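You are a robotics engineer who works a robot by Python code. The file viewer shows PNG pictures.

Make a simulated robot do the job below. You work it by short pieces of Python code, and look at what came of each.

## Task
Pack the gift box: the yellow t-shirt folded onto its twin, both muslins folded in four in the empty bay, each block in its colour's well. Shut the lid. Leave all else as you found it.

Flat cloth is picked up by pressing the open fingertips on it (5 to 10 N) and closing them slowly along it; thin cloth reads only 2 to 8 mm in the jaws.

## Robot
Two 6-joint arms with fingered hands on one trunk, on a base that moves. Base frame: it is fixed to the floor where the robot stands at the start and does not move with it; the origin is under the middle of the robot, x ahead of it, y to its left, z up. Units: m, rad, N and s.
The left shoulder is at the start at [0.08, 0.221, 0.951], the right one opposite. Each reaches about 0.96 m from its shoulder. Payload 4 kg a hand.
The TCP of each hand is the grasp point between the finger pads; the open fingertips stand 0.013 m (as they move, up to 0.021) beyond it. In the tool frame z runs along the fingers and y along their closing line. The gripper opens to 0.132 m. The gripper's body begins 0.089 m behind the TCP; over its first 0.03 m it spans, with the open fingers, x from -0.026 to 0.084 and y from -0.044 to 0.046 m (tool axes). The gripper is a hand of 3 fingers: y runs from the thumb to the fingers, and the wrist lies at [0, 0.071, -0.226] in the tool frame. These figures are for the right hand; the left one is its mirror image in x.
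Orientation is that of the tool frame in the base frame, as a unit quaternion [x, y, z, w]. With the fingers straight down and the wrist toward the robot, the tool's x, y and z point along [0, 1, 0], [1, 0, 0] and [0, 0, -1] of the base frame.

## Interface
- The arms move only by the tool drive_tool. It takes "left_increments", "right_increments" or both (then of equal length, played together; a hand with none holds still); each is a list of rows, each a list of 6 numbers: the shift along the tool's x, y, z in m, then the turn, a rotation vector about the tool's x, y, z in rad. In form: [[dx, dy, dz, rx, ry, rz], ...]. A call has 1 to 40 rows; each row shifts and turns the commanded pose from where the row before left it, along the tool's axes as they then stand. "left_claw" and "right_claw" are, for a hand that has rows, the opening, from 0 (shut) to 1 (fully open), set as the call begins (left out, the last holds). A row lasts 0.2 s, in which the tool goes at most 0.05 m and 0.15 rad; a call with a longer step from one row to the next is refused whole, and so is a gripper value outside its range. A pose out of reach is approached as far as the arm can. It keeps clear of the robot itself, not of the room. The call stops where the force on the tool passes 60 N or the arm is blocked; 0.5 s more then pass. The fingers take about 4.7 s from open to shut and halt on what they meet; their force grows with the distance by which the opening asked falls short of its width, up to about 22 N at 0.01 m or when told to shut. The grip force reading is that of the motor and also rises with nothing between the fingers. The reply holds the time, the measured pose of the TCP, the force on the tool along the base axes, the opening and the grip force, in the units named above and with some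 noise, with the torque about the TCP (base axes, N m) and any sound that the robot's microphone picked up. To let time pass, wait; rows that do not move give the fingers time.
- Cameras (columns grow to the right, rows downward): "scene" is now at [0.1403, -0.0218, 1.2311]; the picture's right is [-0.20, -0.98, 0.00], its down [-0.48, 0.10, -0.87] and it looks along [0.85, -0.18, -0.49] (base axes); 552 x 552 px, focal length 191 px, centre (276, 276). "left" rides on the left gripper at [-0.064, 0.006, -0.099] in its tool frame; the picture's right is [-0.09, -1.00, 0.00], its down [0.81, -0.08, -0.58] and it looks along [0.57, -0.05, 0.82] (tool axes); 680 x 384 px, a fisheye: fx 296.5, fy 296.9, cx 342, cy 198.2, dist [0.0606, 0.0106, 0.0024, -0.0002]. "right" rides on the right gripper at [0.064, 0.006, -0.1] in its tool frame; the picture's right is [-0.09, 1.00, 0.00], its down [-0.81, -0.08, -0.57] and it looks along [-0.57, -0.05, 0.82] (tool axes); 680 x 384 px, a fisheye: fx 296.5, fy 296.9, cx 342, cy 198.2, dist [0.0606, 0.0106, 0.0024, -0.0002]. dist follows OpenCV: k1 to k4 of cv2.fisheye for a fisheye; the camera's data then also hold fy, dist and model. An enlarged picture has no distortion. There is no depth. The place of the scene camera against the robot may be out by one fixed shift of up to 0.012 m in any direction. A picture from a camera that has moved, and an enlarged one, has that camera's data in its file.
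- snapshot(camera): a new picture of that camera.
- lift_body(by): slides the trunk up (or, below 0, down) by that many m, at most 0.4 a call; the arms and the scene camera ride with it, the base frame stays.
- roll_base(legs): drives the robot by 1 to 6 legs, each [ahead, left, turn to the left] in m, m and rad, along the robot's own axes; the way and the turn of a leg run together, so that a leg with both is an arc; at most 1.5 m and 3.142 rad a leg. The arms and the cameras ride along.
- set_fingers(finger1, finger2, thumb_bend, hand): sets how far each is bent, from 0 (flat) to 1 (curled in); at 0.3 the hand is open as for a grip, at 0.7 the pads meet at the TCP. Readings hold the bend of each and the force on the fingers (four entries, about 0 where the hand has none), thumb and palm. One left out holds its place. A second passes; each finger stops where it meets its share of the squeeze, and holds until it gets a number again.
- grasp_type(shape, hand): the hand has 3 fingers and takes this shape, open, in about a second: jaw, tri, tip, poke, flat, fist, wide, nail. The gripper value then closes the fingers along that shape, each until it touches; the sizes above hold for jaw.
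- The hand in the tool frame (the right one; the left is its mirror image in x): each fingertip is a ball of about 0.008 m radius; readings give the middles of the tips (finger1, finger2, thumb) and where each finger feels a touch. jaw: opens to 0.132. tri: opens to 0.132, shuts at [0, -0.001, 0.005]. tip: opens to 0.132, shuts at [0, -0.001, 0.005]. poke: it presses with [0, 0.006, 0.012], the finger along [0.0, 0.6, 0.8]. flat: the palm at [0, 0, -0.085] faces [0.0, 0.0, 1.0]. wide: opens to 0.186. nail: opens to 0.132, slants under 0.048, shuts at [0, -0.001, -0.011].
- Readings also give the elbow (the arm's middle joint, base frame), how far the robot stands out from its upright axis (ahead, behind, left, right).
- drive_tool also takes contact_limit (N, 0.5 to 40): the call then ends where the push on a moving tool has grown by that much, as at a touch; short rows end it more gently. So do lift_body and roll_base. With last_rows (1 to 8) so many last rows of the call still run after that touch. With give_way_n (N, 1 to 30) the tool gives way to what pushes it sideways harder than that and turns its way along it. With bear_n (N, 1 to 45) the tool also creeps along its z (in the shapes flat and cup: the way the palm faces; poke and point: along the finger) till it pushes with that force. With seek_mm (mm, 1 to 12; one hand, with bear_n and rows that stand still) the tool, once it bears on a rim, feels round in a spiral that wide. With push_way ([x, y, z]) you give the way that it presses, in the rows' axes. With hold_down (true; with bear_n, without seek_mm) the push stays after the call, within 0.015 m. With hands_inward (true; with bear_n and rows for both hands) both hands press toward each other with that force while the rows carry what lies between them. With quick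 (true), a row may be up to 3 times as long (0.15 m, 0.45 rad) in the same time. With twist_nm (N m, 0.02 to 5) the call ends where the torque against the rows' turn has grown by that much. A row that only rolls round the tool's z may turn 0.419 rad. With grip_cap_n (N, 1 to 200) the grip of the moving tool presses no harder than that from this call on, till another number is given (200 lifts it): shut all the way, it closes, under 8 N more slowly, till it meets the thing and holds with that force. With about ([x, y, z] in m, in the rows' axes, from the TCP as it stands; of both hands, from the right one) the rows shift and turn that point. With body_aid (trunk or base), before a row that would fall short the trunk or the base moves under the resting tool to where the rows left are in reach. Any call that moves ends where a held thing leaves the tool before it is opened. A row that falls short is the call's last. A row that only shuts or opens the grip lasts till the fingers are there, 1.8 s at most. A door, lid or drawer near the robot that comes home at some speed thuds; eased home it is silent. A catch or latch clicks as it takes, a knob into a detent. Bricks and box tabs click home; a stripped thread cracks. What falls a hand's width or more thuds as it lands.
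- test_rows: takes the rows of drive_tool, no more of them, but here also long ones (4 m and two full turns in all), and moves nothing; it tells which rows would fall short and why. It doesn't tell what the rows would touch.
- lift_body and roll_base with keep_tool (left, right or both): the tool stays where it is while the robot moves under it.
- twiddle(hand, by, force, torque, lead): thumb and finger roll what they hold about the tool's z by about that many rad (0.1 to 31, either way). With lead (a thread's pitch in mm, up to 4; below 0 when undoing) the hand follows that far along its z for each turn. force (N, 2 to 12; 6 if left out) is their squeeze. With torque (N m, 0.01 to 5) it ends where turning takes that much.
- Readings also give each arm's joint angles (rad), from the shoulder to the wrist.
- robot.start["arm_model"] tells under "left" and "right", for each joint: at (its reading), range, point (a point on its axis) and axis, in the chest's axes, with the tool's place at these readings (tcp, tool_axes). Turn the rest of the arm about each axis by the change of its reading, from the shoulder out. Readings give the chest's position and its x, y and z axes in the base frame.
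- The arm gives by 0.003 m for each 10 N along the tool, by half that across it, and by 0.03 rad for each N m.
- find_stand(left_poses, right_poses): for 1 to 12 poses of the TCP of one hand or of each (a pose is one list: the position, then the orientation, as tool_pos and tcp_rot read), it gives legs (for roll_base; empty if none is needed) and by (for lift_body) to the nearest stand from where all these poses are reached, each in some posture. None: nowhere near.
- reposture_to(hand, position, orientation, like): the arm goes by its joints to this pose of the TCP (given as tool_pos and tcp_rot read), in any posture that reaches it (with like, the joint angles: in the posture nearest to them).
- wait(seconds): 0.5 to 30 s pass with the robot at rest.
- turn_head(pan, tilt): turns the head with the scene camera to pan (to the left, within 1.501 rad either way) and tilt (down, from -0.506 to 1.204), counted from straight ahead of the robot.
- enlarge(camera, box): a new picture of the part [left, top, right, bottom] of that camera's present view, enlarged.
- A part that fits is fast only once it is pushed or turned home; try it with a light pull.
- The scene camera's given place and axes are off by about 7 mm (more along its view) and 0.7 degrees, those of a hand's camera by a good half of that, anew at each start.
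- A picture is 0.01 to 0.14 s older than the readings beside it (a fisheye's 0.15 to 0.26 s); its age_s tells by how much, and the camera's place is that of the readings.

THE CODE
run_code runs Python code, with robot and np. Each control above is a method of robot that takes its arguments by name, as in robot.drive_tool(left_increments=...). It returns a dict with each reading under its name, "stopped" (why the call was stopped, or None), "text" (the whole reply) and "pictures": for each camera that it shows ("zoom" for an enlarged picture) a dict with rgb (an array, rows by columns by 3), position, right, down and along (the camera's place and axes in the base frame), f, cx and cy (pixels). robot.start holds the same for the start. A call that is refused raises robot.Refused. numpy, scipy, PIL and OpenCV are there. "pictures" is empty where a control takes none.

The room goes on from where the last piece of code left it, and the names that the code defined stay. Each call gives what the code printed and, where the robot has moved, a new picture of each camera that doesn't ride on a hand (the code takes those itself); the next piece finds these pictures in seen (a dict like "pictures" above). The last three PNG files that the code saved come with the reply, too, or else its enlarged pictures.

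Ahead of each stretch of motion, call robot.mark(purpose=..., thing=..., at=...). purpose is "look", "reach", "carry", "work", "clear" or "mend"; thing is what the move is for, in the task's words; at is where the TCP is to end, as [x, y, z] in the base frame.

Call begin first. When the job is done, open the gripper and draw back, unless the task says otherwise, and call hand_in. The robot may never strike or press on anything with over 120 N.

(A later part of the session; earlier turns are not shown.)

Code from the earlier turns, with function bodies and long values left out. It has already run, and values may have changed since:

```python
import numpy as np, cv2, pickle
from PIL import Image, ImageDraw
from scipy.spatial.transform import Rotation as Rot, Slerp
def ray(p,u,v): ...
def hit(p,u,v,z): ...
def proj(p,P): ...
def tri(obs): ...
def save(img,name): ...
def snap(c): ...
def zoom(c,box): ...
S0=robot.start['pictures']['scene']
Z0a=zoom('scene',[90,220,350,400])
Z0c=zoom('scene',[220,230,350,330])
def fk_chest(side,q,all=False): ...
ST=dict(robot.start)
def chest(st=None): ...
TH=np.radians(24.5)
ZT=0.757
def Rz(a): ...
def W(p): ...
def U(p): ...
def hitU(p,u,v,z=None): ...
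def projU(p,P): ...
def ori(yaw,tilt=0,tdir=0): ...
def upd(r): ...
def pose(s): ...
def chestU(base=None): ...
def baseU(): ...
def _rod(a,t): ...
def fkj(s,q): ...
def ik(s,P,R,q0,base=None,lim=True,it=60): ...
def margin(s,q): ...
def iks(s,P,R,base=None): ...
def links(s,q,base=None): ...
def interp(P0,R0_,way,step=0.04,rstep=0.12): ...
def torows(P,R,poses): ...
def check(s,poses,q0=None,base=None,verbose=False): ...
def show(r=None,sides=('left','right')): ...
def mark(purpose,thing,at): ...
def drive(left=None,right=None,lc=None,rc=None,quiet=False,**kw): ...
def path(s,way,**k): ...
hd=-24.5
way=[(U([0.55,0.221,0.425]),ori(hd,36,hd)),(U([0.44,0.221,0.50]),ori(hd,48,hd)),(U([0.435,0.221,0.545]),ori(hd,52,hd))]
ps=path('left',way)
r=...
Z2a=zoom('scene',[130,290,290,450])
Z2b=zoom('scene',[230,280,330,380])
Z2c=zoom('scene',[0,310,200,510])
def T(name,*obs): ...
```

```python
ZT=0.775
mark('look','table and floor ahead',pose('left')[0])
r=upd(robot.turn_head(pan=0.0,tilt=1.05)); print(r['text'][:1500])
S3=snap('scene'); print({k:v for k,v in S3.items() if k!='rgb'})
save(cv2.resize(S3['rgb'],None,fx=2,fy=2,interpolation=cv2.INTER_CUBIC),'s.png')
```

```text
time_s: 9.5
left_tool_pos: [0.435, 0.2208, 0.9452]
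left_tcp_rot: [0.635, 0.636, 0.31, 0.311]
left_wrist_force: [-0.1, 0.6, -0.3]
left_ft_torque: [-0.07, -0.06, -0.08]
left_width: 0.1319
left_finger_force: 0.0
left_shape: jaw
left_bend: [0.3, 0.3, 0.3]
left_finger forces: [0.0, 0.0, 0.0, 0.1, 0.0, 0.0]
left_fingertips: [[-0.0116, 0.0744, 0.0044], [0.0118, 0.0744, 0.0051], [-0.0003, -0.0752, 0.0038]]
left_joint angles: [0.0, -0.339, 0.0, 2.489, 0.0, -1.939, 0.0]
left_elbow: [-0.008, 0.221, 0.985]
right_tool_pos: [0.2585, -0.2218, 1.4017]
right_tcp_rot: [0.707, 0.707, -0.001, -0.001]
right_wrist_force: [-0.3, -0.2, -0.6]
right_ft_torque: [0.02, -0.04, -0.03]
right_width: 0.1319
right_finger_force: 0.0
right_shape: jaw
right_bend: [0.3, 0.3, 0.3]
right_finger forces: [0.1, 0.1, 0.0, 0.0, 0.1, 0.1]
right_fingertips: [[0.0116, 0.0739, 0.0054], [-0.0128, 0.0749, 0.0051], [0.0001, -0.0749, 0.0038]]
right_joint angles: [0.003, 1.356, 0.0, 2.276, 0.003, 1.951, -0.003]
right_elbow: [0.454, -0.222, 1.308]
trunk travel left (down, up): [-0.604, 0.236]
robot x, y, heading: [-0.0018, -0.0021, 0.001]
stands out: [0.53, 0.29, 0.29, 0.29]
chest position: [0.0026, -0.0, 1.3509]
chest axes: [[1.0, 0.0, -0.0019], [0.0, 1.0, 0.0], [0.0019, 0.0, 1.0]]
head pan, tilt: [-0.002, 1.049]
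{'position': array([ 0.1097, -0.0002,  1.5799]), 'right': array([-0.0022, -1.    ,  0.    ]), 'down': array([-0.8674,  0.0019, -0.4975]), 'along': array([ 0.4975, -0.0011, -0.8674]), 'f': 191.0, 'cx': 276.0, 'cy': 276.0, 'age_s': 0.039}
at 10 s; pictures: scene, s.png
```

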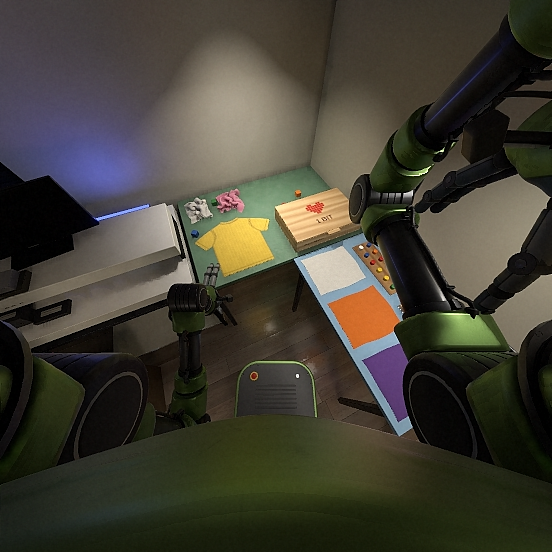

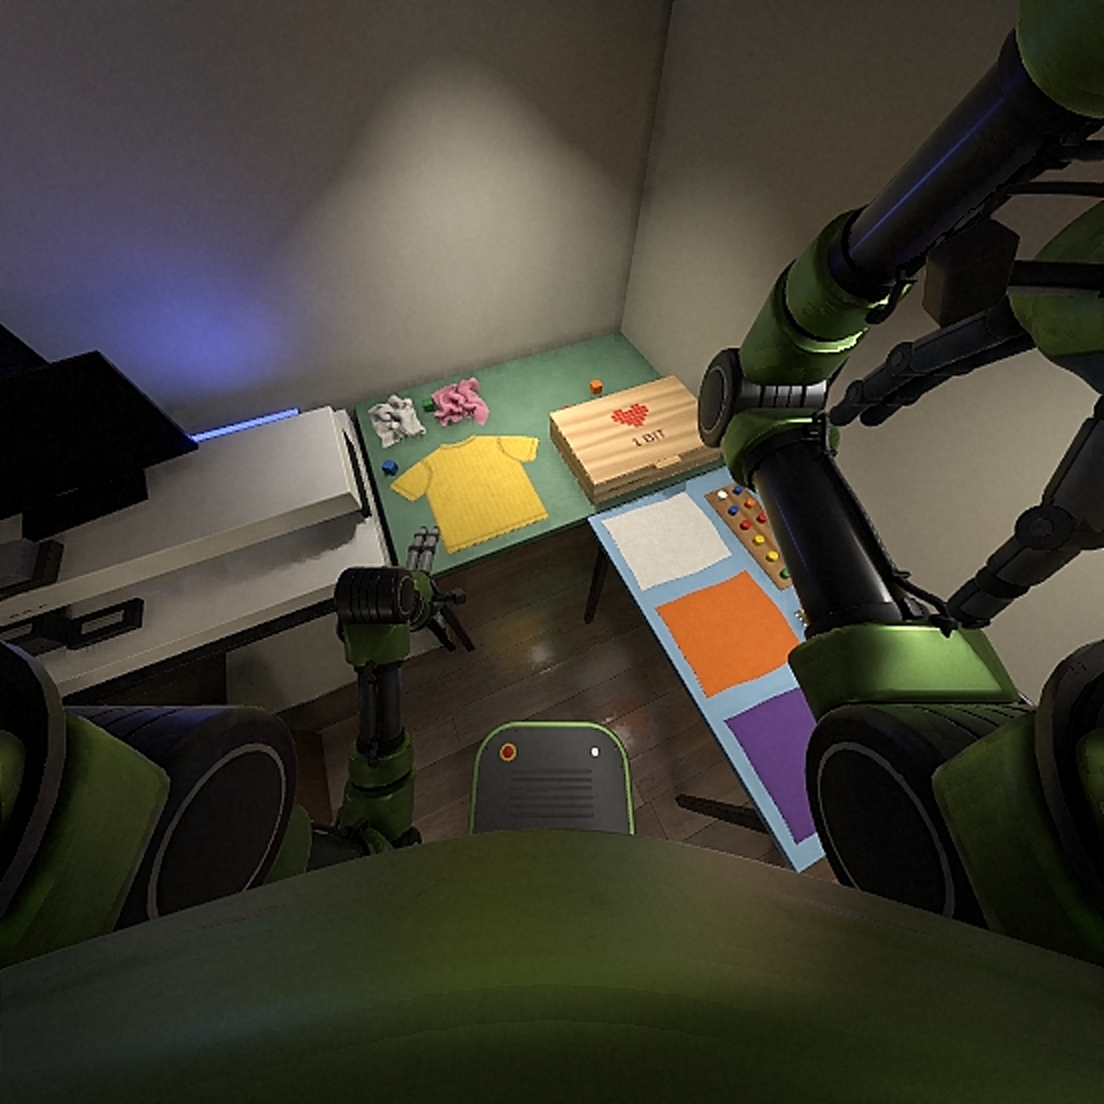

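```python
for z in (0.2,0.25,0.3,0.35): print(z,[hit(S3,u,v,z)[:2].round(3) for u,v in [(276,361),(235,410),(317,410),(243,369)]])
print('legs',[hitU(S3,u,v,0).round(3) for u,v in [(339,400),(294,311),(235,325),(224,325)]])
print('blue edge',[hitU(S3,u,v).round(3) for u,v in [(294,259),(400,436)]])
b=baseU()
def robotpose(p,yaw,tilt,tdir,b=None):
    b=b or baseU(); return (np.array([b[0],b[1],0])+Rz(np.radians(b[2]))@np.array(p),ori(yaw+b[2],tilt,tdir+b[2]))
for tgt in [robotpose((0.42,0.20,1.03),90,35,0),robotpose((0.42,0.20,1.03),120,35,0),robotpose((0.40,0.22,1.02),100,25,0),robotpose((0.45,0.22,1.02),100,30,0)]:
    ps=path('left',[tgt]); print(len(ps),check('left',ps))
Z3a=zoom('scene',[180,270,280,370])
```

```text
0.2 [array([ 0.251, -0.001]), array([-0.016,  0.244]), array([-0.017, -0.243]), array([0.204, 0.214])]
0.25 [array([ 0.246, -0.001]), array([-0.011,  0.235]), array([-0.012, -0.235]), array([0.2  , 0.207])]
0.3 [array([ 0.241, -0.   ]), array([-0.007,  0.226]), array([-0.008, -0.226]), array([0.197, 0.199])]
0.35 [array([ 0.236, -0.   ]), array([-0.002,  0.217]), array([-0.003, -0.217]), array([0.193, 0.191])]
legs [array([-0.162, -0.407,  0.   ]), array([ 0.542, -0.419,  0.   ]), array([0.639, 0.082, 0.   ]), array([0.677, 0.165, 0.   ])]
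blue edge [array([ 0.572, -0.364,  0.775]), array([-0.2  , -0.356,  0.775])]
14 {'err': np.float64(0.0334), 'margin': np.float64(0.0), 'dq': np.float64(0.13), 'elbow_z': np.float64(0.98), 'q': array([ 0.23, -0.18,  0.  ,  2.57,  0.87, -1.88,  1.64])}
18 {'err': np.float64(0.0527), 'margin': np.float64(0.0), 'dq': np.float64(0.12), 'elbow_z': np.float64(0.98), 'q': array([ 0.22, -0.33,  0.  ,  2.57,  0.77, -1.47,  1.96])}
15 {'err': np.float64(0.0522), 'margin': np.float64(0.0), 'dq': np.float64(0.13), 'elbow_z': np.float64(0.97), 'q': array([ 0.31, -0.14,  0.  ,  2.57,  0.91, -1.96,  1.87])}
15 {'err': np.float64(0.0356), 'margin': np.float64(0.0), 'dq': np.float64(0.13), 'elbow_z': np.float64(0.97), 'q': array([ 0.27, -0.08,  0.  ,  2.51,  0.87, -1.84,  1.79])}
at 10 s; pictures: 026_zoom.png
```

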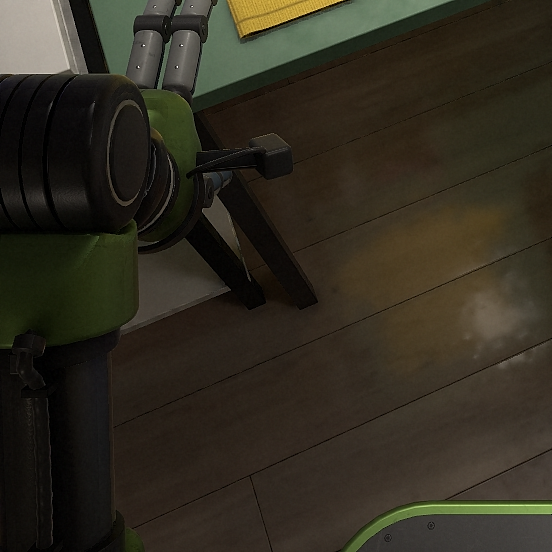

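```python
for tgt in [robotpose((0.50,0.24,1.0),135,30,0),robotpose((0.52,0.22,1.0),135,30,0),robotpose((0.52,0.22,1.0),120,35,0),robotpose((0.52,0.22,1.0),150,25,0),robotpose((0.55,0.22,1.0),150,25,0),robotpose((0.50,0.22,0.99),160,15,0)]:
    ps=path('left',[tgt]); print(len(ps),check('left',ps))
B1=(0.32,-0.11,0,1.351)
for name,P in [('red',(0.94,-0.485,0.79)),('orange',(1.0,-0.61,0.79)),('stage',(0.99,-0.33,0.79))]:
  for tilt,tdir in ((0,0),(15,-20),(15,-60),(25,-30)):
    line=''
    for yaw in (45,90,120,150,180,-150,-120,-90,-60):
        sol=iks('right',P,ori(yaw,tilt,tdir),B1)
        if sol:
            q=max(sol,key=lambda q:margin('right',q)); line+=' %4d:m%.2f'%(yaw,margin('right',q))
        else: line+=' %4d: --  '%yaw
    print(name,tilt,tdir,line)
```

```text
20 {'err': np.float64(0.0), 'margin': np.float64(0.01), 'dq': np.float64(0.12), 'elbow_z': np.float64(0.97), 'q': array([ 0.25, -0.12,  0.  ,  2.41,  0.7 , -1.38,  2.16])}
20 {'err': np.float64(0.0), 'margin': np.float64(0.01), 'dq': np.float64(0.12), 'elbow_z': np.float64(0.97), 'q': array([ 0.17, -0.08,  0.  ,  2.37,  0.64, -1.34,  2.22])}
18 {'err': np.float64(0.0), 'margin': np.float64(0.0), 'dq': np.float64(0.12), 'elbow_z': np.float64(0.97), 'q': array([ 0.21, -0.09,  0.  ,  2.36,  0.77, -1.42,  1.91])}
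22 {'err': np.float64(0.0), 'margin': np.float64(0.03), 'dq': np.float64(0.12), 'elbow_z': np.float64(0.97), 'q': array([ 0.12, -0.06,  0.  ,  2.37,  0.45, -1.3 ,  2.54])}
22 {'err': np.float64(0.0), 'margin': np.float64(0.02), 'dq': np.float64(0.12), 'elbow_z': np.float64(0.97), 'q': array([ 0.11,  0.02,  0.  ,  2.29,  0.44, -1.29,  2.54])}
24 {'err': np.float64(0.0), 'margin': np.float64(0.03), 'dq': np.float64(0.13), 'elbow_z': np.float64(0.97), 'q': array([ 0.08, -0.01,  0.  ,  2.37,  0.29, -1.44,  2.78])}
red 0 0    45:m0.13   90:m0.49  120:m0.77  150:m0.19  180:m0.22 -150:m0.76 -120:m0.48  -90:m0.22  -60:m0.05
red 15 -20    45:m0.21   90:m0.64  120:m0.96  150:m0.29  180:m0.31 -150:m0.96 -120:m0.63  -90:m0.32  -60:m0.10
red 15 -60    45:m0.15   90:m0.56  120:m0.88  150:m0.34  180:m0.18 -150:m0.85 -120:m0.61  -90:m0.31  -60:m0.09
red 25 -30    45:m0.29   90:m0.72  120:m1.07  150:m0.49  180:m0.32 -150:m1.02 -120:m0.77  -90:m0.45  -60:m0.21
orange 0 0    45: --     90:m0.22  120:m0.72  150:m0.00  180:m0.50 -150:m0.51 -120: --    -90: --    -60: --  
orange 15 -20    45:m0.41   90:m0.87  120:m0.85  150:m0.01  180:m0.64 -150:m0.92 -120:m0.69  -90: --    -60: --  
orange 15 -60    45: --     90:m0.70  120:m0.92  150:m0.15  180:m0.48 -150:m0.92 -120:m0.70  -90: --    -60: --  
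orange 25 -30    45:m0.56   90:m0.97  120:m1.08  150:m0.15  180:m0.76 -150:m1.06 -120:m0.79  -90:m0.55  -60:m0.42
stage 0 0    45: --     90:m0.41  120:m0.68  150:m0.54  180: --   -150:m0.54 -120:m0.68  -90:m0.41  -60:m0.26
stage 15 -20    45:m0.15   90:m0.48  120:m0.80  150:m0.72  180: --   -150:m0.62 -120:m0.84  -90:m0.52  -60:m0.27
stage 15 -60    45:m0.16   90:m0.41  120:m0.70  150:m0.71  180:m0.04 -150:m0.49 -120:m0.78  -90:m0.49  -60:m0.25
stage 25 -30    45:m0.19   90:m0.52  120:m0.84  150:m0.94  180:m0.14 -150:m0.61 -120:m0.98  -90:m0.64  -60:m0.36
at 10 s; pictures: none, as the robot has not moved
```

```python
lib2=r'''
def fkU(s,q,base=None):
    c,C=chestU(base); p,r,_,_=fkj(s,q); return C@p+c,C@r
def jpath(s,q1,q0=None,step=0.04,rstep=0.13,end=None,base=None):
    """poses along a straight line in the joints; blended so that it starts at the told pose"""
    own=q0 is None
    q0=np.array(ST[s+'_joint angles'] if own else q0,float); q1=np.array(q1,float)
    d=pose(s)[0]-fkU(s,q0,base)[0] if own else np.zeros(3)
    for n in range(1,80):
        ps=[fkU(s,q0+(q1-q0)*k/n,base) for k in range(n+1)]
        ps=[(p+d*(1-k/n),r) for k,(p,r) in enumerate(ps)]
        if all(np.linalg.norm(a[0]-b[0])<=step and np.linalg.norm(Rot.from_matrix(a[1].T@b[1]).as_rotvec())<=rstep for a,b in zip(ps,ps[1:])): break
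    return ps[1:]
def quatW(R): return [float(x) for x in Rot.from_matrix(Rz(TH)@R).as_quat()]
def big(p,name,k=2): save(cv2.resize(p['rgb'],None,fx=k,fy=k,interpolation=cv2.INTER_CUBIC),name)
'''
exec(lib2); open('lib.py','a').write(lib2)
ps=jpath('left',[0.17,-0.08,0,2.37,0.64,-1.34,2.22]); print(len(ps),check('left',ps)); print(np.array([p for p,_ in ps]).round(3)[::3])
mark('reach','yellow t-shirt',ps[-1][0])
r=drive(left=ps)
```

```text
20 {'err': np.float64(0.0), 'margin': np.float64(0.09), 'dq': np.float64(0.11), 'elbow_z': np.float64(0.97), 'q': array([ 0.17, -0.08,  0.  ,  2.37,  0.64, -1.34,  2.22])}
[[ 0.499  0.021  0.951]
 [ 0.528  0.027  0.966]
 [ 0.548  0.032  0.976]
 [ 0.561  0.035  0.981]
 [ 0.567  0.03   0.983]
 [ 0.568  0.016  0.987]
 [ 0.566 -0.008  0.996]]
stopped: None t 14.7 
left P [ 0.5653 -0.0165  1.001 ] yaw 106.5 z [ 0.45 -0.21 -0.87] w 0.1319 ff 0.0 F [-0.3  0.6  1. ] q [ 0.17 -0.08  0.    2.38  0.64 -1.35  2.22]
at 15 s; pictures: scene
```

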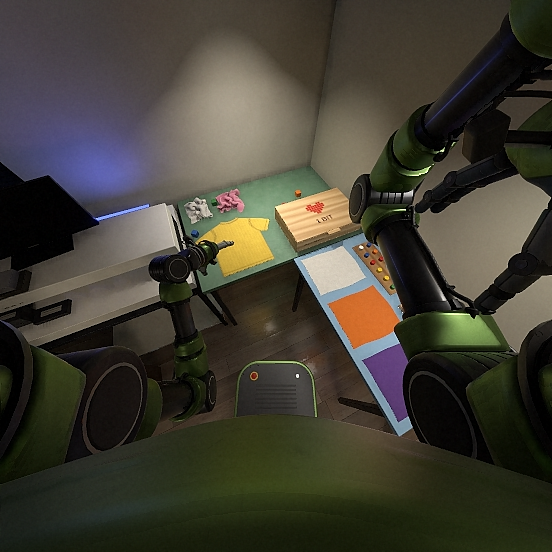

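```python
assert pose('left')[0][2]>0.98
b=baseU()
mark('reach','gift box',(0.84,0.11,1.0))
r=upd(robot.roll_base(legs=[[0.0,0.0,float(np.radians(-b[2]))],[float(0.32-b[0]),float(-0.11-b[1]),0.0]])); show(r); print(baseU(), ST['stands out'])
S4=snap('scene'); big(S4,'s.png')
```

```text
stopped: None t 19.1 
left P [0.8324 0.1131 1.0014] yaw 131.4 z [ 0.5   0.01 -0.87] w 0.1319 ff 0.0 F [-0.4  0.3  0.8] q [ 0.17 -0.09  0.    2.38  0.64 -1.35  2.22]
right P [ 0.5734 -0.3298  1.4023] yaw 0.4 z [-0. -0. -1.] w 0.1319 ff 0.1 F [-0.  -0.5 -0.2] q [ 0.    1.36  0.    2.28  0.    1.95 -0.  ]
(np.float64(0.31664203206519914), np.float64(-0.11012480887439209), np.float64(0.43001095500736375), np.float64(1.3509)) [0.58, 0.29, 0.33, 0.29]
at 19 s; pictures: scene, s.png
```

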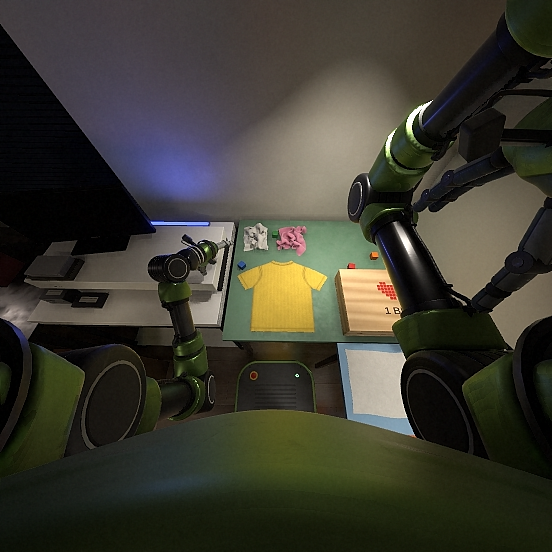

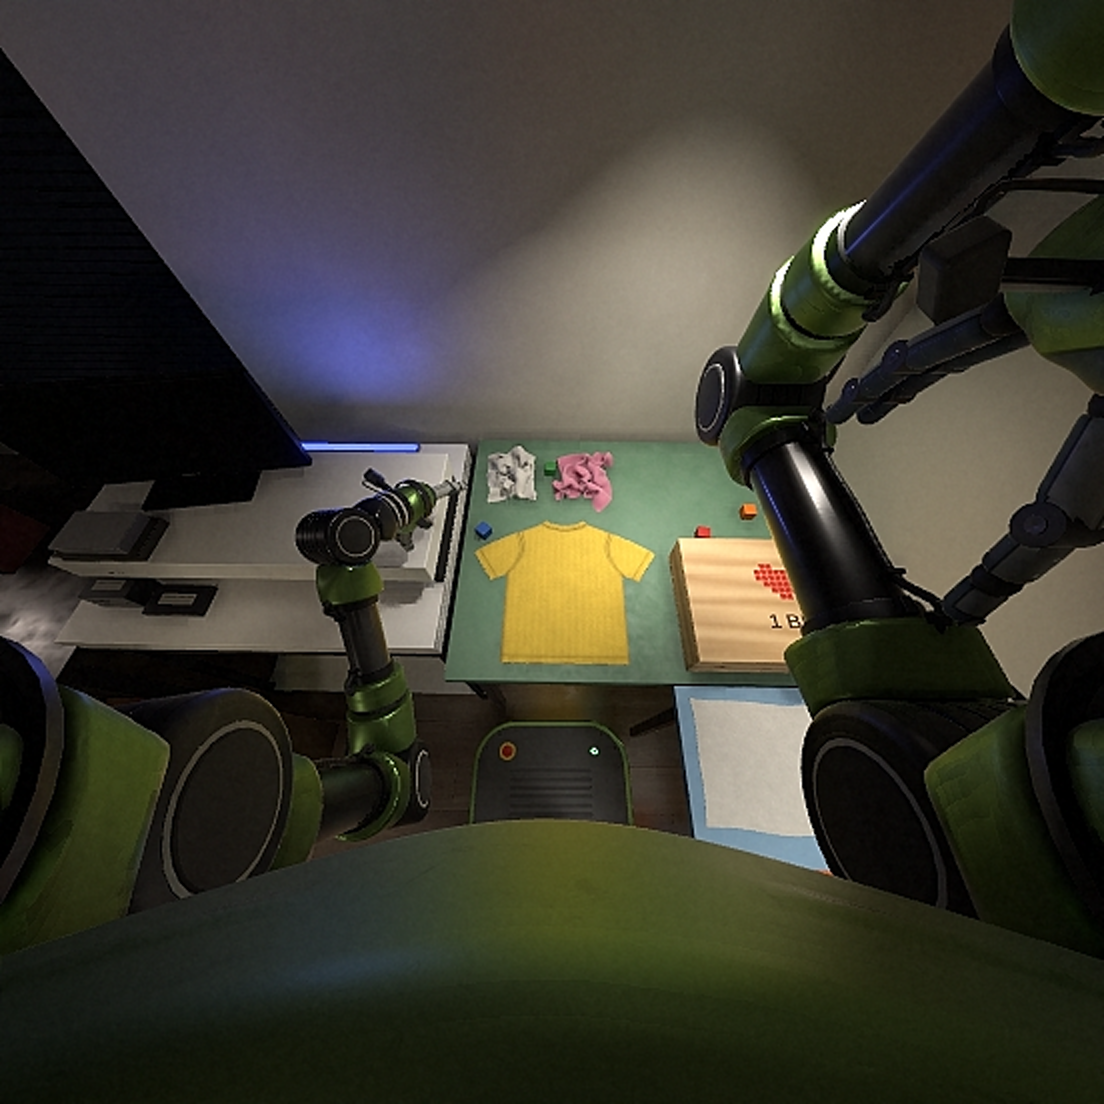

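```python
Z4a=zoom('scene',[220,240,340,360]); Z4b=zoom('scene',[230,205,322,297]); Z4c=zoom('scene',[315,215,407,307])
```

```text
at 19 s; pictures: 032_zoom.png, 033_zoom.png, 034_zoom.png
```

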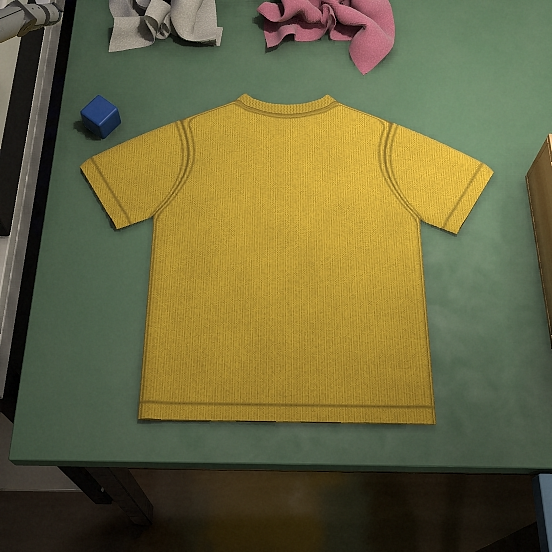

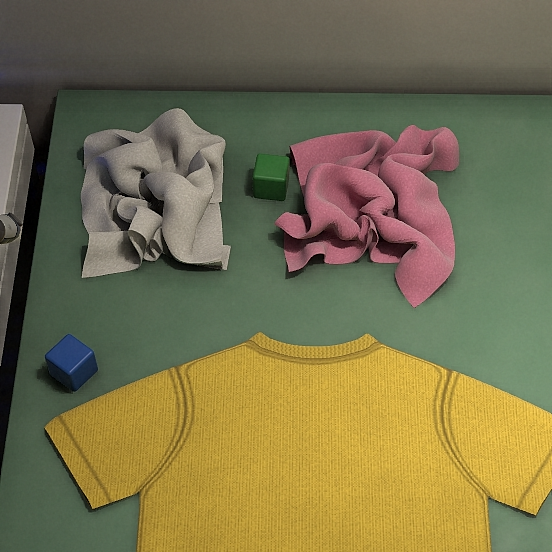

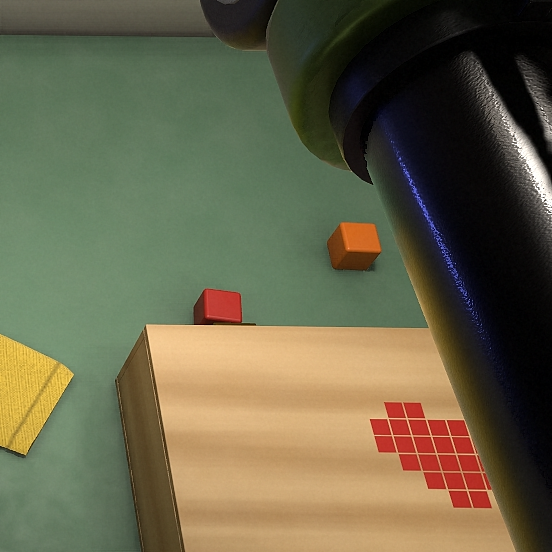

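```python
T('hem L',(Z0a,128,367),(Z2a,188,460),(Z4a,138,421)); T('hem R',(Z0a,315,287),(Z2a,403,321),(Z4a,436,424))
T('sleeve L',(Z0a,54,283),(Z2a,75,316),(Z4a,80,167)); T('sleeve R',(Z0a,296,207),(Z2a,372,165),(Z4a,494,172))
T('table far L',(Z0a,40,200),(Z2a,28,149),(Z4b,59,90)); T('box BL top',(Z0c,63,191),(Z2b,68,250),(Z4c,146,324))
T('orange top',(Z0c,172,157),(Z2b,182,150),(Z4c,360,237)); T('red top',(Z2b,117,224),(Z4c,222,305))
for z in (0.77,0.775):
  print(z)
  print(' red top',[hitU(Z4c,u,v,z+0.03).round(4) for u,v in [(203,289),(241,291),(242,321),(205,320)]])
  print(' orange top',[hitU(Z4c,u,v,z+0.03).round(4) for u,v in [(340,222),(375,223),(382,251),(345,251)]])
  print(' green top',[hitU(Z4b,u,v,z+0.03).round(4) for u,v in [(257,153),(290,156),(286,182),(252,178)]])
  print(' blue top',[hitU(Z4b,u,v,z+0.03).round(4) for u,v in [(68,333),(94,350),(70,374),(44,356)]])
  print(' shirt',[hitU(Z4a,u,v,z+.004).round(3)[:2] for u,v in [(138,421),(436,424),(80,167),(116,229),(154,217),(183,119),(245,94),(329,95),(391,121),(494,172),(458,235),(421,222)]])
  print(' table',[hitU(Z4a,u,v,z).round(3)[:2] for u,v in [(9,460),(540,467)]],[hitU(Z4b,u,v,z).round(3)[:2] for u,v in [(59,90),(551,94)]])
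```

```text
hem L [ 0.6161 -0.0058  0.7832] [0.0013 0.0031 0.0043]
hem R [ 0.6147 -0.2739  0.783 ] [0.0026 0.0032 0.0057]
sleeve L [0.8756 0.0729 0.7861] [0.0019 0.0026 0.0046]
sleeve R [ 0.8726 -0.3572  0.7892] [0.0021 0.0047 0.0056]
table far L [1.2516 0.0988 0.7868] [0.0022 0.0046 0.0047]
box BL top [ 0.8684 -0.3911  0.8703] [0.0029 0.0041 0.0064]
orange top [ 0.9861 -0.6004  0.8207] [0.0022 0.0064 0.0075]
red top [ 0.9073 -0.4649  0.8365] [0.0056 0.0056]
0.77
 red top [array([ 0.9454, -0.4634,  0.8   ]), array([ 0.9436, -0.494 ,  0.8   ]), array([ 0.9147, -0.489 ,  0.8   ]), array([ 0.9155, -0.4595,  0.8   ])]
 orange top [array([ 1.014 , -0.5918,  0.8   ]), array([ 1.0131, -0.6211,  0.8   ]), array([ 0.9841, -0.6194,  0.8   ]), array([ 0.984 , -0.5886,  0.8   ])]
 green top [array([ 1.1569, -0.0885,  0.8   ]), array([ 1.1534, -0.1184,  0.8   ]), array([ 1.1224, -0.1148,  0.8   ]), array([ 1.127 , -0.0844,  0.8   ])]
 blue top [array([0.9583, 0.0644, 0.8   ]), array([0.9417, 0.0416, 0.8   ]), array([0.9184, 0.0589, 0.8   ]), array([0.9356, 0.0817, 0.8   ])]
 shirt [array([ 0.619, -0.   ]), array([ 0.617, -0.27 ]), array([0.883, 0.08 ]), array([0.811, 0.036]), array([ 0.825, -0.002]), array([ 0.944, -0.026]), array([ 0.977, -0.093]), array([ 0.977, -0.186]), array([ 0.943, -0.252]), array([ 0.88 , -0.356]), array([ 0.806, -0.31 ]), array([ 0.821, -0.274])]
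 table [array([0.585, 0.113]), array([ 0.581, -0.36 ])] [array([1.266, 0.107]), array([ 1.264, -0.374])]
0.775
 red top [array([ 0.942 , -0.4611,  0.805 ]), array([ 0.9402, -0.4916,  0.805 ]), array([ 0.9116, -0.4866,  0.805 ]), array([ 0.9123, -0.4573,  0.805 ])]
 orange top [array([ 1.0102, -0.5887,  0.805 ]), array([ 1.0093, -0.6178,  0.805 ]), array([ 0.9805, -0.6161,  0.805 ]), array([ 0.9804, -0.5855,  0.805 ])]
 green top [array([ 1.1522, -0.0886,  0.805 ]), array([ 1.1487, -0.1184,  0.805 ]), array([ 1.1179, -0.1148,  0.805 ]), array([ 1.1225, -0.0845,  0.805 ])]
 blue top [array([0.9549, 0.0632, 0.805 ]), array([0.9384, 0.0406, 0.805 ]), array([0.9153, 0.0578, 0.805 ]), array([0.9324, 0.0805, 0.805 ])]
 shirt [array([ 0.617, -0.001]), array([ 0.616, -0.269]), array([0.88 , 0.079]), array([0.809, 0.035]), array([ 0.822, -0.002]), array([ 0.941, -0.026]), array([ 0.974, -0.093]), array([ 0.973, -0.185]), array([ 0.939, -0.251]), array([ 0.877, -0.355]), array([ 0.804, -0.309]), array([ 0.818, -0.273])]
 table [array([0.584, 0.111]), array([ 0.58 , -0.358])] [array([1.261, 0.106]), array([ 1.258, -0.372])]
at 19 s; pictures: none, as the robot has not moved
```

```python
for name,P,R in [('pre red',(0.94,-0.474,0.93),ori(-94,12,0)),('pre red',(0.94,-0.474,0.90),ori(-94,8,0)),('red',(0.927,-0.474,0.79),ori(-94)),('red',(0.927,-0.474,0.79),ori(-94,5,0)),
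   ('stage1',(1.01,-0.325,0.79),ori(-90,5,0)),('stage1',(1.01,-0.325,0.79),ori(-90,15,0)),('stage2',(1.07,-0.325,0.79),ori(-90,22,0)),('orange',(0.995,-0.602,0.79),ori(-90,22,0)),('orange',(0.995,-0.602,0.79),ori(-90,28,0)),('orange',(0.995,-0.602,0.79),ori(-180,0,0)),('orange',(0.995,-0.602,0.90),ori(-90,22,0))]:
    print(name,[(q.round(2).tolist(),round(margin('right',q),2)) for q in iks('right',P,R)])
```

```text
pre red [([0.42, 0.49, 0.0, 1.51, 0.81, -1.96, 1.49], np.float64(0.05)), ([0.42, 0.49, 0.0, 1.51, -2.34, 1.96, -1.65], np.float64(0.05))]
pre red [([0.41, 0.51, 0.0, 1.4, 0.77, -1.94, 1.47], np.float64(0.07)), ([0.41, 0.51, 0.0, 1.4, -2.37, 1.94, -1.67], np.float64(0.07))]
red [([0.39, 0.54, 0.0, 1.04, 0.67, -1.78, 1.33], np.float64(0.23)), ([0.39, 0.54, 0.0, 1.04, -2.47, 1.78, -1.81], np.float64(0.23))]
red [([0.41, 0.48, 0.0, 1.14, 0.7, -1.75, 1.29], np.float64(0.25)), ([0.41, 0.48, 0.0, 1.14, -2.44, 1.75, -1.85], np.float64(0.25))]
stage1 [([0.12, 0.66, 0.0, 0.83, 0.7, -1.52, 1.38], np.float64(0.49)), ([0.12, 0.66, 0.0, 0.83, -2.44, 1.52, -1.76], np.float64(0.42))]
stage1 [([0.12, 0.51, 0.0, 1.06, 0.73, -1.45, 1.32], np.float64(0.55)), ([0.12, 0.51, 0.0, 1.06, -2.41, 1.45, -1.83], np.float64(0.45))]
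stage2 [([0.12, 0.65, 0.0, 0.8, 0.78, -1.27, 1.15], np.float64(0.74)), ([0.12, 0.65, 0.0, 0.8, -2.36, 1.27, -1.99], np.float64(0.5))]
orange [([0.59, 0.8, 0.0, 0.53, 0.77, -1.52, 0.72], np.float64(0.49)), ([0.59, 0.8, 0.0, 0.53, -2.37, 1.52, -2.42], np.float64(0.49))]
orange [([0.61, 0.7, 0.0, 0.68, 0.82, -1.51, 0.68], np.float64(0.49)), ([0.61, 0.7, 0.0, 0.68, -2.32, 1.51, -2.47], np.float64(0.49))]
orange [([0.48, 0.64, 0.0, 0.87, 0.38, -0.91, 2.52], np.float64(0.48)), ([0.48, 0.64, 0.0, 0.86, -2.76, 0.91, -0.62], np.float64(0.1))]
orange [([0.59, 0.72, 0.0, 1.01, 0.79, -1.8, 1.0], np.float64(0.21)), ([0.59, 0.72, 0.0, 1.01, -2.35, 1.8, -2.14], np.float64(0.21))]
at 19 s; pictures: none, as the robot has not moved
```

```python
Pp=np.array((0.95,-0.474,0.95)); Rp=ori(-94,20,0)
q1,e=ik('right',Pp,Rp,[0.42,0.46,0,1.5,0.81,-1.9,1.49]); print(q1,e)
q0=np.array(ST['right_joint angles'])
for k in np.linspace(0,1,9): print(fkU('right',q0+(q1-q0)*k)[0].round(3), links('right',q0+(q1-q0)*k)[3].round(2))
mark('reach','red block',Pp)
try:
    r=upd(robot.reposture_to(hand='right',position=[float(x) for x in W(Pp)],orientation=quatW(Rp),like=[float(x) for x in q1])); show(r)
    C1=snap('right'); big(C1,'r.png')
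except robot.Refused as ex: print('refused',ex)
```

```text
[ 0.4329  0.4574  0.      1.6051  0.8471 -1.8995  1.4443] 1.8881191832360666e-05
[ 0.57  -0.33   1.404] [ 0.77 -0.33  1.31]
[ 0.503 -0.376  1.477] [ 0.76 -0.35  1.27]
[ 0.524 -0.424  1.598] [ 0.75 -0.37  1.23]
[ 0.651 -0.471  1.692] [ 0.73 -0.38  1.19]
[ 0.842 -0.513  1.687] [ 0.71 -0.4   1.15]
[ 1.021 -0.539  1.561] [ 0.68 -0.41  1.12]
[ 1.112 -0.54   1.346] [ 0.65 -0.41  1.08]
[ 1.081 -0.513  1.118] [ 0.61 -0.42  1.06]
[ 0.95  -0.474  0.95 ] [ 0.58 -0.41  1.03]
stopped: None t 27.0 
left P [0.833  0.1126 1.0012] yaw 131.4 z [ 0.5   0.01 -0.87] w 0.1319 ff 0.1 F [-0.7  0.2  1.3] q [ 0.17 -0.09  0.    2.38  0.64 -1.35  2.22]
right P [ 0.9499 -0.4741  0.95  ] yaw -94.0 z [ 0.34 -0.   -0.94] w 0.1319 ff 0.1 F [-0.9 -0.   0. ] q [ 0.43  0.45  0.    1.62  0.85 -1.9   1.45]
at 27 s; pictures: scene, r.png
```

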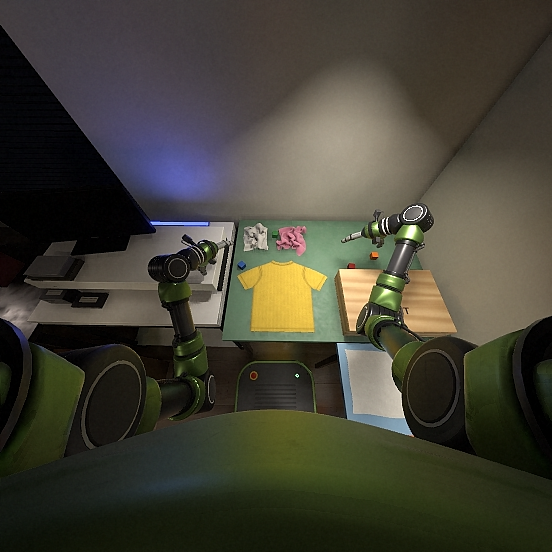

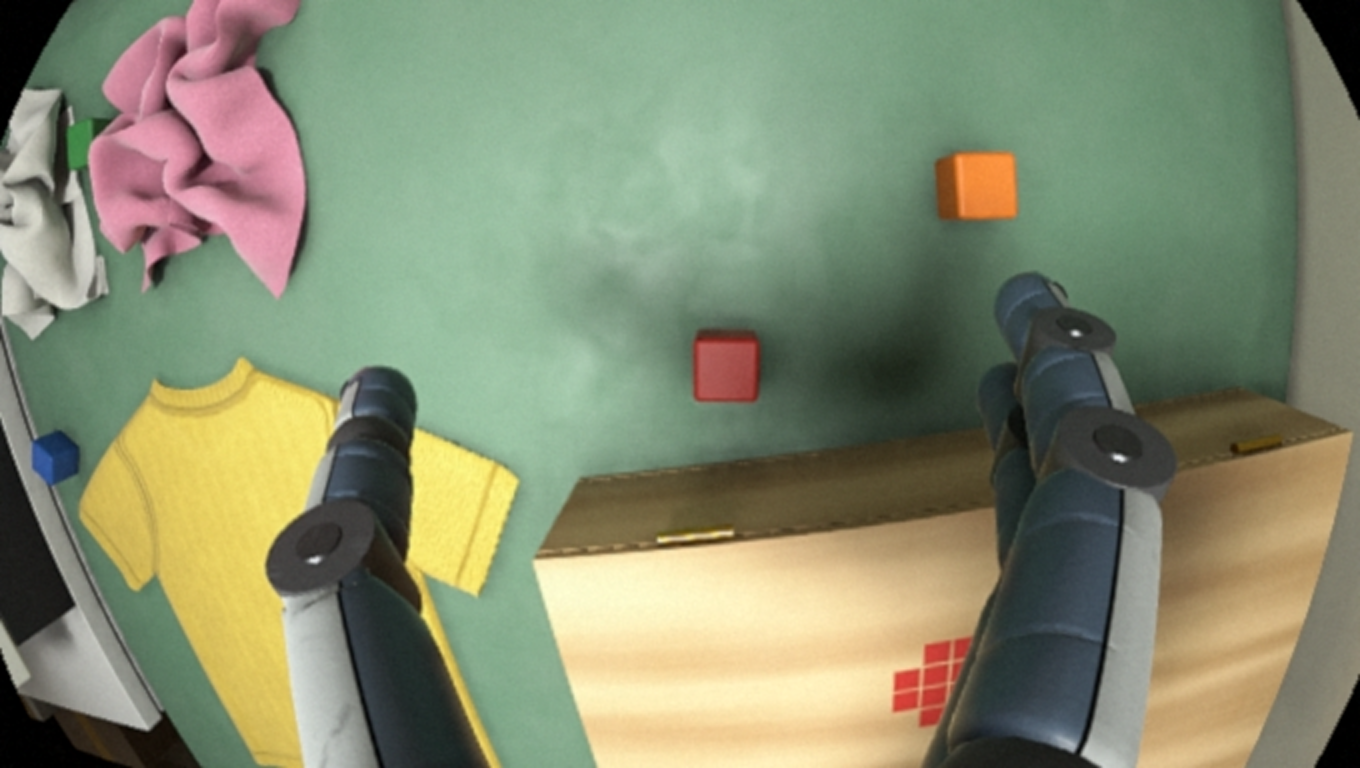

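```python
h=lambda u,v:(C1,(u-0.5)/2,(v-0.5)/2)
print(U(C1['position']))
T('red top',h(726,368),(Z4c,222.5,305.5)); T('orange top',h(985,185),(Z4c,360.5,237)); T('sleeve R',h(519,478),(Z4a,494,172)); T('sleeve R2',h(478,597),(Z4a,458,235))
T('box BL top',h(535,558),(Z4c,146,324)); T('box BL bot',h(580,479),(Z4c,116,380)); T('pink corner',h(279,297),(Z4b,415,307)); T('collar',h(243,357),(Z4a,329,95))
for z in (0.77,0.775,0.78):
    print(z,'red',[hitU(*h(u,v),z+0.03).round(4)[:2] for u,v in [(694,336),(759,335),(759,402),(694,402)]])
    print(z,'orange',[hitU(*h(u,v),z+0.03).round(4)[:2] for u,v in [(953,152),(1015,152),(1017,217),(956,219)]])
    print(z,'box',hitU(*h(580,479),z).round(4),hitU(*h(1240,389),z).round(4),hitU(*h(535,558),z+0.088).round(4),hitU(*h(1352,432),z+0.088).round(4),'hinge',hitU(*h(695,536),z+0.084).round(4),'sleeve',hitU(*h(519,478),z+.003).round(4))
```

```text
[ 0.9753 -0.4843  1.0658]
red top [ 0.9209 -0.4756  0.8102] [0.0046 0.0046]
orange top [ 0.9848 -0.597   0.8189] [0.0034 0.0034]
sleeve R [ 0.8714 -0.3571  0.7825] [0.0049 0.0049]
sleeve R2 [ 0.7985 -0.3112  0.7841] [0.0044 0.0044]
box BL top [ 0.8676 -0.3904  0.8652] [0.0052 0.0052]
box BL bot [ 0.8669 -0.3904  0.782 ] [0.0052 0.0052]
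pink corner [ 0.996  -0.2281  0.7779] [0.0056 0.0056]
collar [ 0.9669 -0.1879  0.7791] [0.0058 0.0058]
0.77 red [array([ 0.9331, -0.4672]), array([ 0.9293, -0.4964]), array([ 0.8981, -0.4924]), array([ 0.9023, -0.4624])]
0.77 orange [array([ 1.0009, -0.5957]), array([ 0.999 , -0.6269]), array([ 0.9689, -0.6246]), array([ 0.9705, -0.5935])]
0.77 box [ 0.8593 -0.391   0.77  ] [ 0.8532 -0.8043  0.77  ] [ 0.8608 -0.3915  0.858 ] [ 0.8537 -0.8022  0.858 ] hinge [ 0.8617 -0.4589  0.854 ] sleeve [ 0.8651 -0.3571  0.773 ]
0.775 red [array([ 0.9339, -0.4675]), array([ 0.9302, -0.4961]), array([ 0.8995, -0.4923]), array([ 0.9037, -0.4628])]
0.775 orange [array([ 1.0004, -0.5936]), array([ 0.9985, -0.6242]), array([ 0.9691, -0.622 ]), array([ 0.9706, -0.5914])]
0.775 box [ 0.8612 -0.3926  0.775 ] [ 0.8552 -0.7989  0.775 ] [ 0.8635 -0.3937  0.863 ] [ 0.8566 -0.7946  0.863 ] hinge [ 0.8644 -0.4595  0.859 ] sleeve [ 0.867  -0.3592  0.778 ]
0.78 red [array([ 0.9346, -0.4678]), array([ 0.931 , -0.4959]), array([ 0.901 , -0.4921]), array([ 0.9051, -0.4633])]
0.78 orange [array([ 0.9999, -0.5915]), array([ 0.9981, -0.6216]), array([ 0.9692, -0.6193]), array([ 0.9707, -0.5894])]
0.78 box [ 0.8632 -0.3941  0.78  ] [ 0.8573 -0.7935  0.78  ] [ 0.8663 -0.396   0.868 ] [ 0.8595 -0.7869  0.868 ] hinge [ 0.8671 -0.4601  0.864 ] sleeve [ 0.8688 -0.3614  0.783 ]
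at 27 s; pictures: none, as the robot has not moved
```

```python
def tipsU(s):
    P,R=pose(s); return np.array(ST[s+'_fingertips'])@R.T+P
def overlay(p,pts,name,k=2,rad=None,lines=None):
    im=Image.fromarray(cv2.resize(p['rgb'],None,fx=k,fy=k,interpolation=cv2.INTER_CUBIC)); d=ImageDraw.Draw(im)
    for i,X in enumerate(pts):
        u,v=(projU(p,X)[0]+0.5)*k-0.5
        rr=3 if rad is None else rad*p['f']*k/np.linalg.norm(W(X)-p['position'])
        d.ellipse([u-rr,v-rr,u+rr,v+rr],outline=(255,0,0))
    for ln in lines or []:
        q=(projU(p,np.array(ln))+0.5)*k-0.5; d.line([tuple(a) for a in q],fill=(0,255,255))
    im.save(name)
overlay(C1,tipsU('right'),'r.png',rad=0.008)
CL=snap('left'); overlay(CL,tipsU('left'),'l.png',rad=0.008)
```

```text
at 27 s; pictures: r.png, l.png
```

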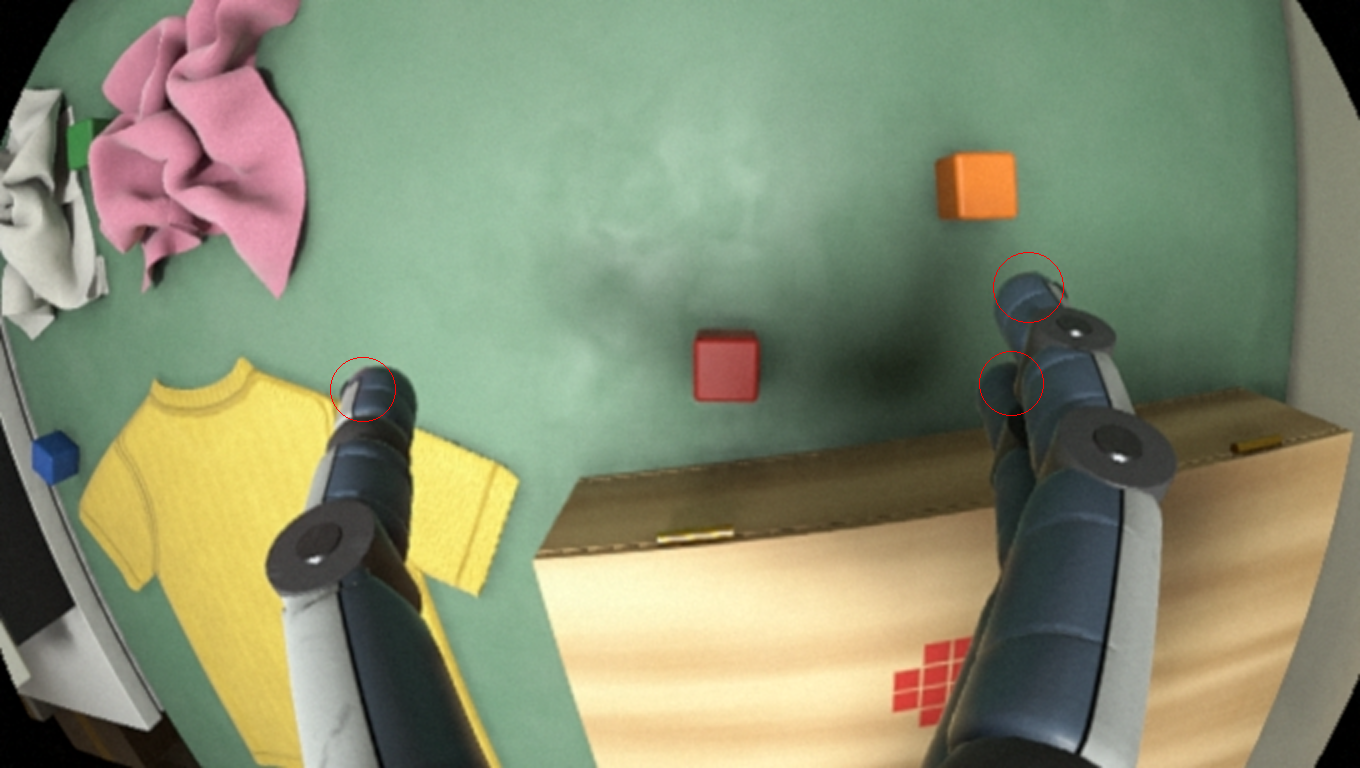

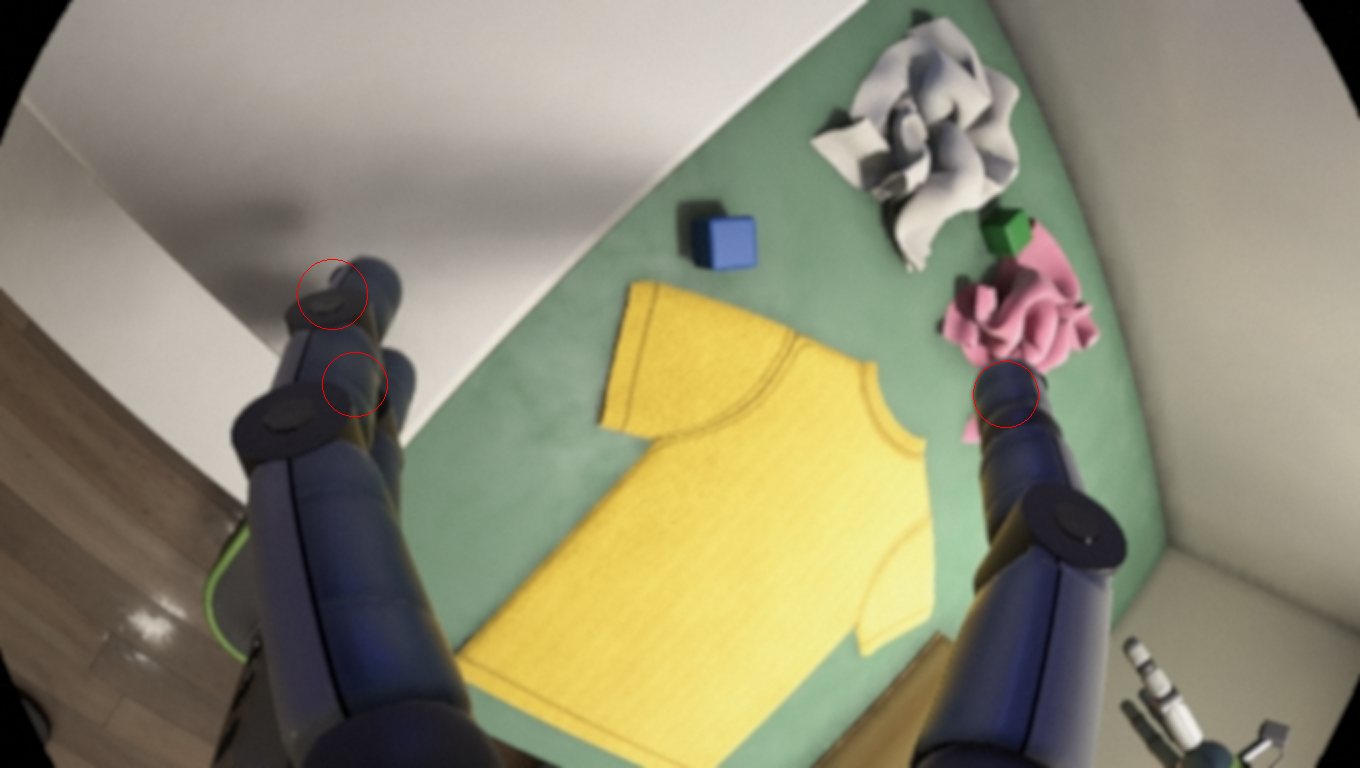

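```python
lib3=r'''
CORR={'right':np.array([-0.0017,-0.0033,0.0]),'left':np.array([-0.004,0.0004,0.0]),'scene':np.zeros(3)}
CROT={'right':np.zeros(3),'left':np.zeros(3),'scene':np.zeros(3)}
def fix(p,c):
    p=dict(p); raw=p.get('raw') or {k:np.array(p[k]) for k in('position','right','down','along')}
    M=np.array([raw['right'],raw['down'],raw['along']]).T
    p['raw']=raw; p['cam']=c; p['position']=raw['position']+M@CORR[c]
    M2=M@Rot.from_rotvec(CROT[c]).as_matrix(); p['right'],p['down'],p['along']=M2.T
    return p
def snap(c): return fix(robot.snapshot(camera=c)['pictures'][c],c)
def zoom(c,box): return fix(robot.enlarge(camera=c,box=[int(b) for b in box])['pictures']['zoom'],c)
def px(p,u,v,k=2): return (p,(u+0.5)/k-0.5,(v+0.5)/k-0.5)
def claw(w): return float(np.clip(w/0.132,0,1))
'''
exec(lib3); open('lib.py','a').write(lib3)
C1=fix(C1,'right'); CL=fix(CL,'left')
print('red',hitU(*px(C1,726.5,368.5),ZT+0.03),'orange',hitU(*px(C1,985,185),ZT+0.03))
T('sleeve R',px(C1,519,478),px(CL,933,612)); T('sleeve R2',px(C1,478,597),px(CL,862,657)); T('collar R',px(C1,243,357),px(CL,925,438)); T('collar L',px(C1,154,379),px(CL,875,362)); T('sleeve L',px(C1,79,511),px(CL,631,282));T('sleeve L2',px(C1,138,591),px(CL,602,427))
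Pg=np.array([0.921,-0.478,0.80]); Rg=ori(-97,3,0)
mark('reach','red block',Pg)
ps=path('right',[(Pg+[0.005,0,0.055],ori(-97,7,0))],step=0.012); print(check('right',ps))
r=drive(right=ps,rc=claw(0.062))
C2=snap('right'); overlay(C2,list(tipsU('right')),'r.png',rad=0.008); print(ST['right_fingertips'])
```

```text
red [ 0.9207 -0.4785  0.805 ] orange [ 0.988  -0.6057  0.805 ]
sleeve R [ 0.8727 -0.3572  0.7763] [0.0026 0.0026]
sleeve R2 [ 0.7972 -0.3108  0.7785] [0.0007 0.0007]
collar R [ 0.967  -0.1879  0.7745] [0.0011 0.0011]
collar L [ 0.9676 -0.0954  0.7753] [0.0014 0.0014]
sleeve L [0.8757 0.0755 0.773 ] [0.0007 0.0007]
sleeve L2 [0.8017 0.0279 0.7769] [0.0011 0.0011]
{'err': np.float64(0.0002), 'margin': np.float64(0.11), 'dq': np.float64(0.04), 'elbow_z': np.float64(1.03), 'q': array([ 0.42,  0.45,  0.  ,  1.36,  0.75, -1.86,  1.44])}
stopped: None t 29.2 
right P [ 0.9263 -0.4779  0.8555] yaw -96.7 z [ 0.12 -0.   -0.99] w 0.0617 ff 0.0 F [-0.7 -0.   0.2] q [ 0.42  0.45  0.    1.38  0.75 -1.86  1.44]
[[0.012, 0.0389, 0.0069], [-0.0115, 0.038, 0.0058], [0.0004, -0.0406, 0.0032]]
at 29 s; pictures: scene, r.png
```

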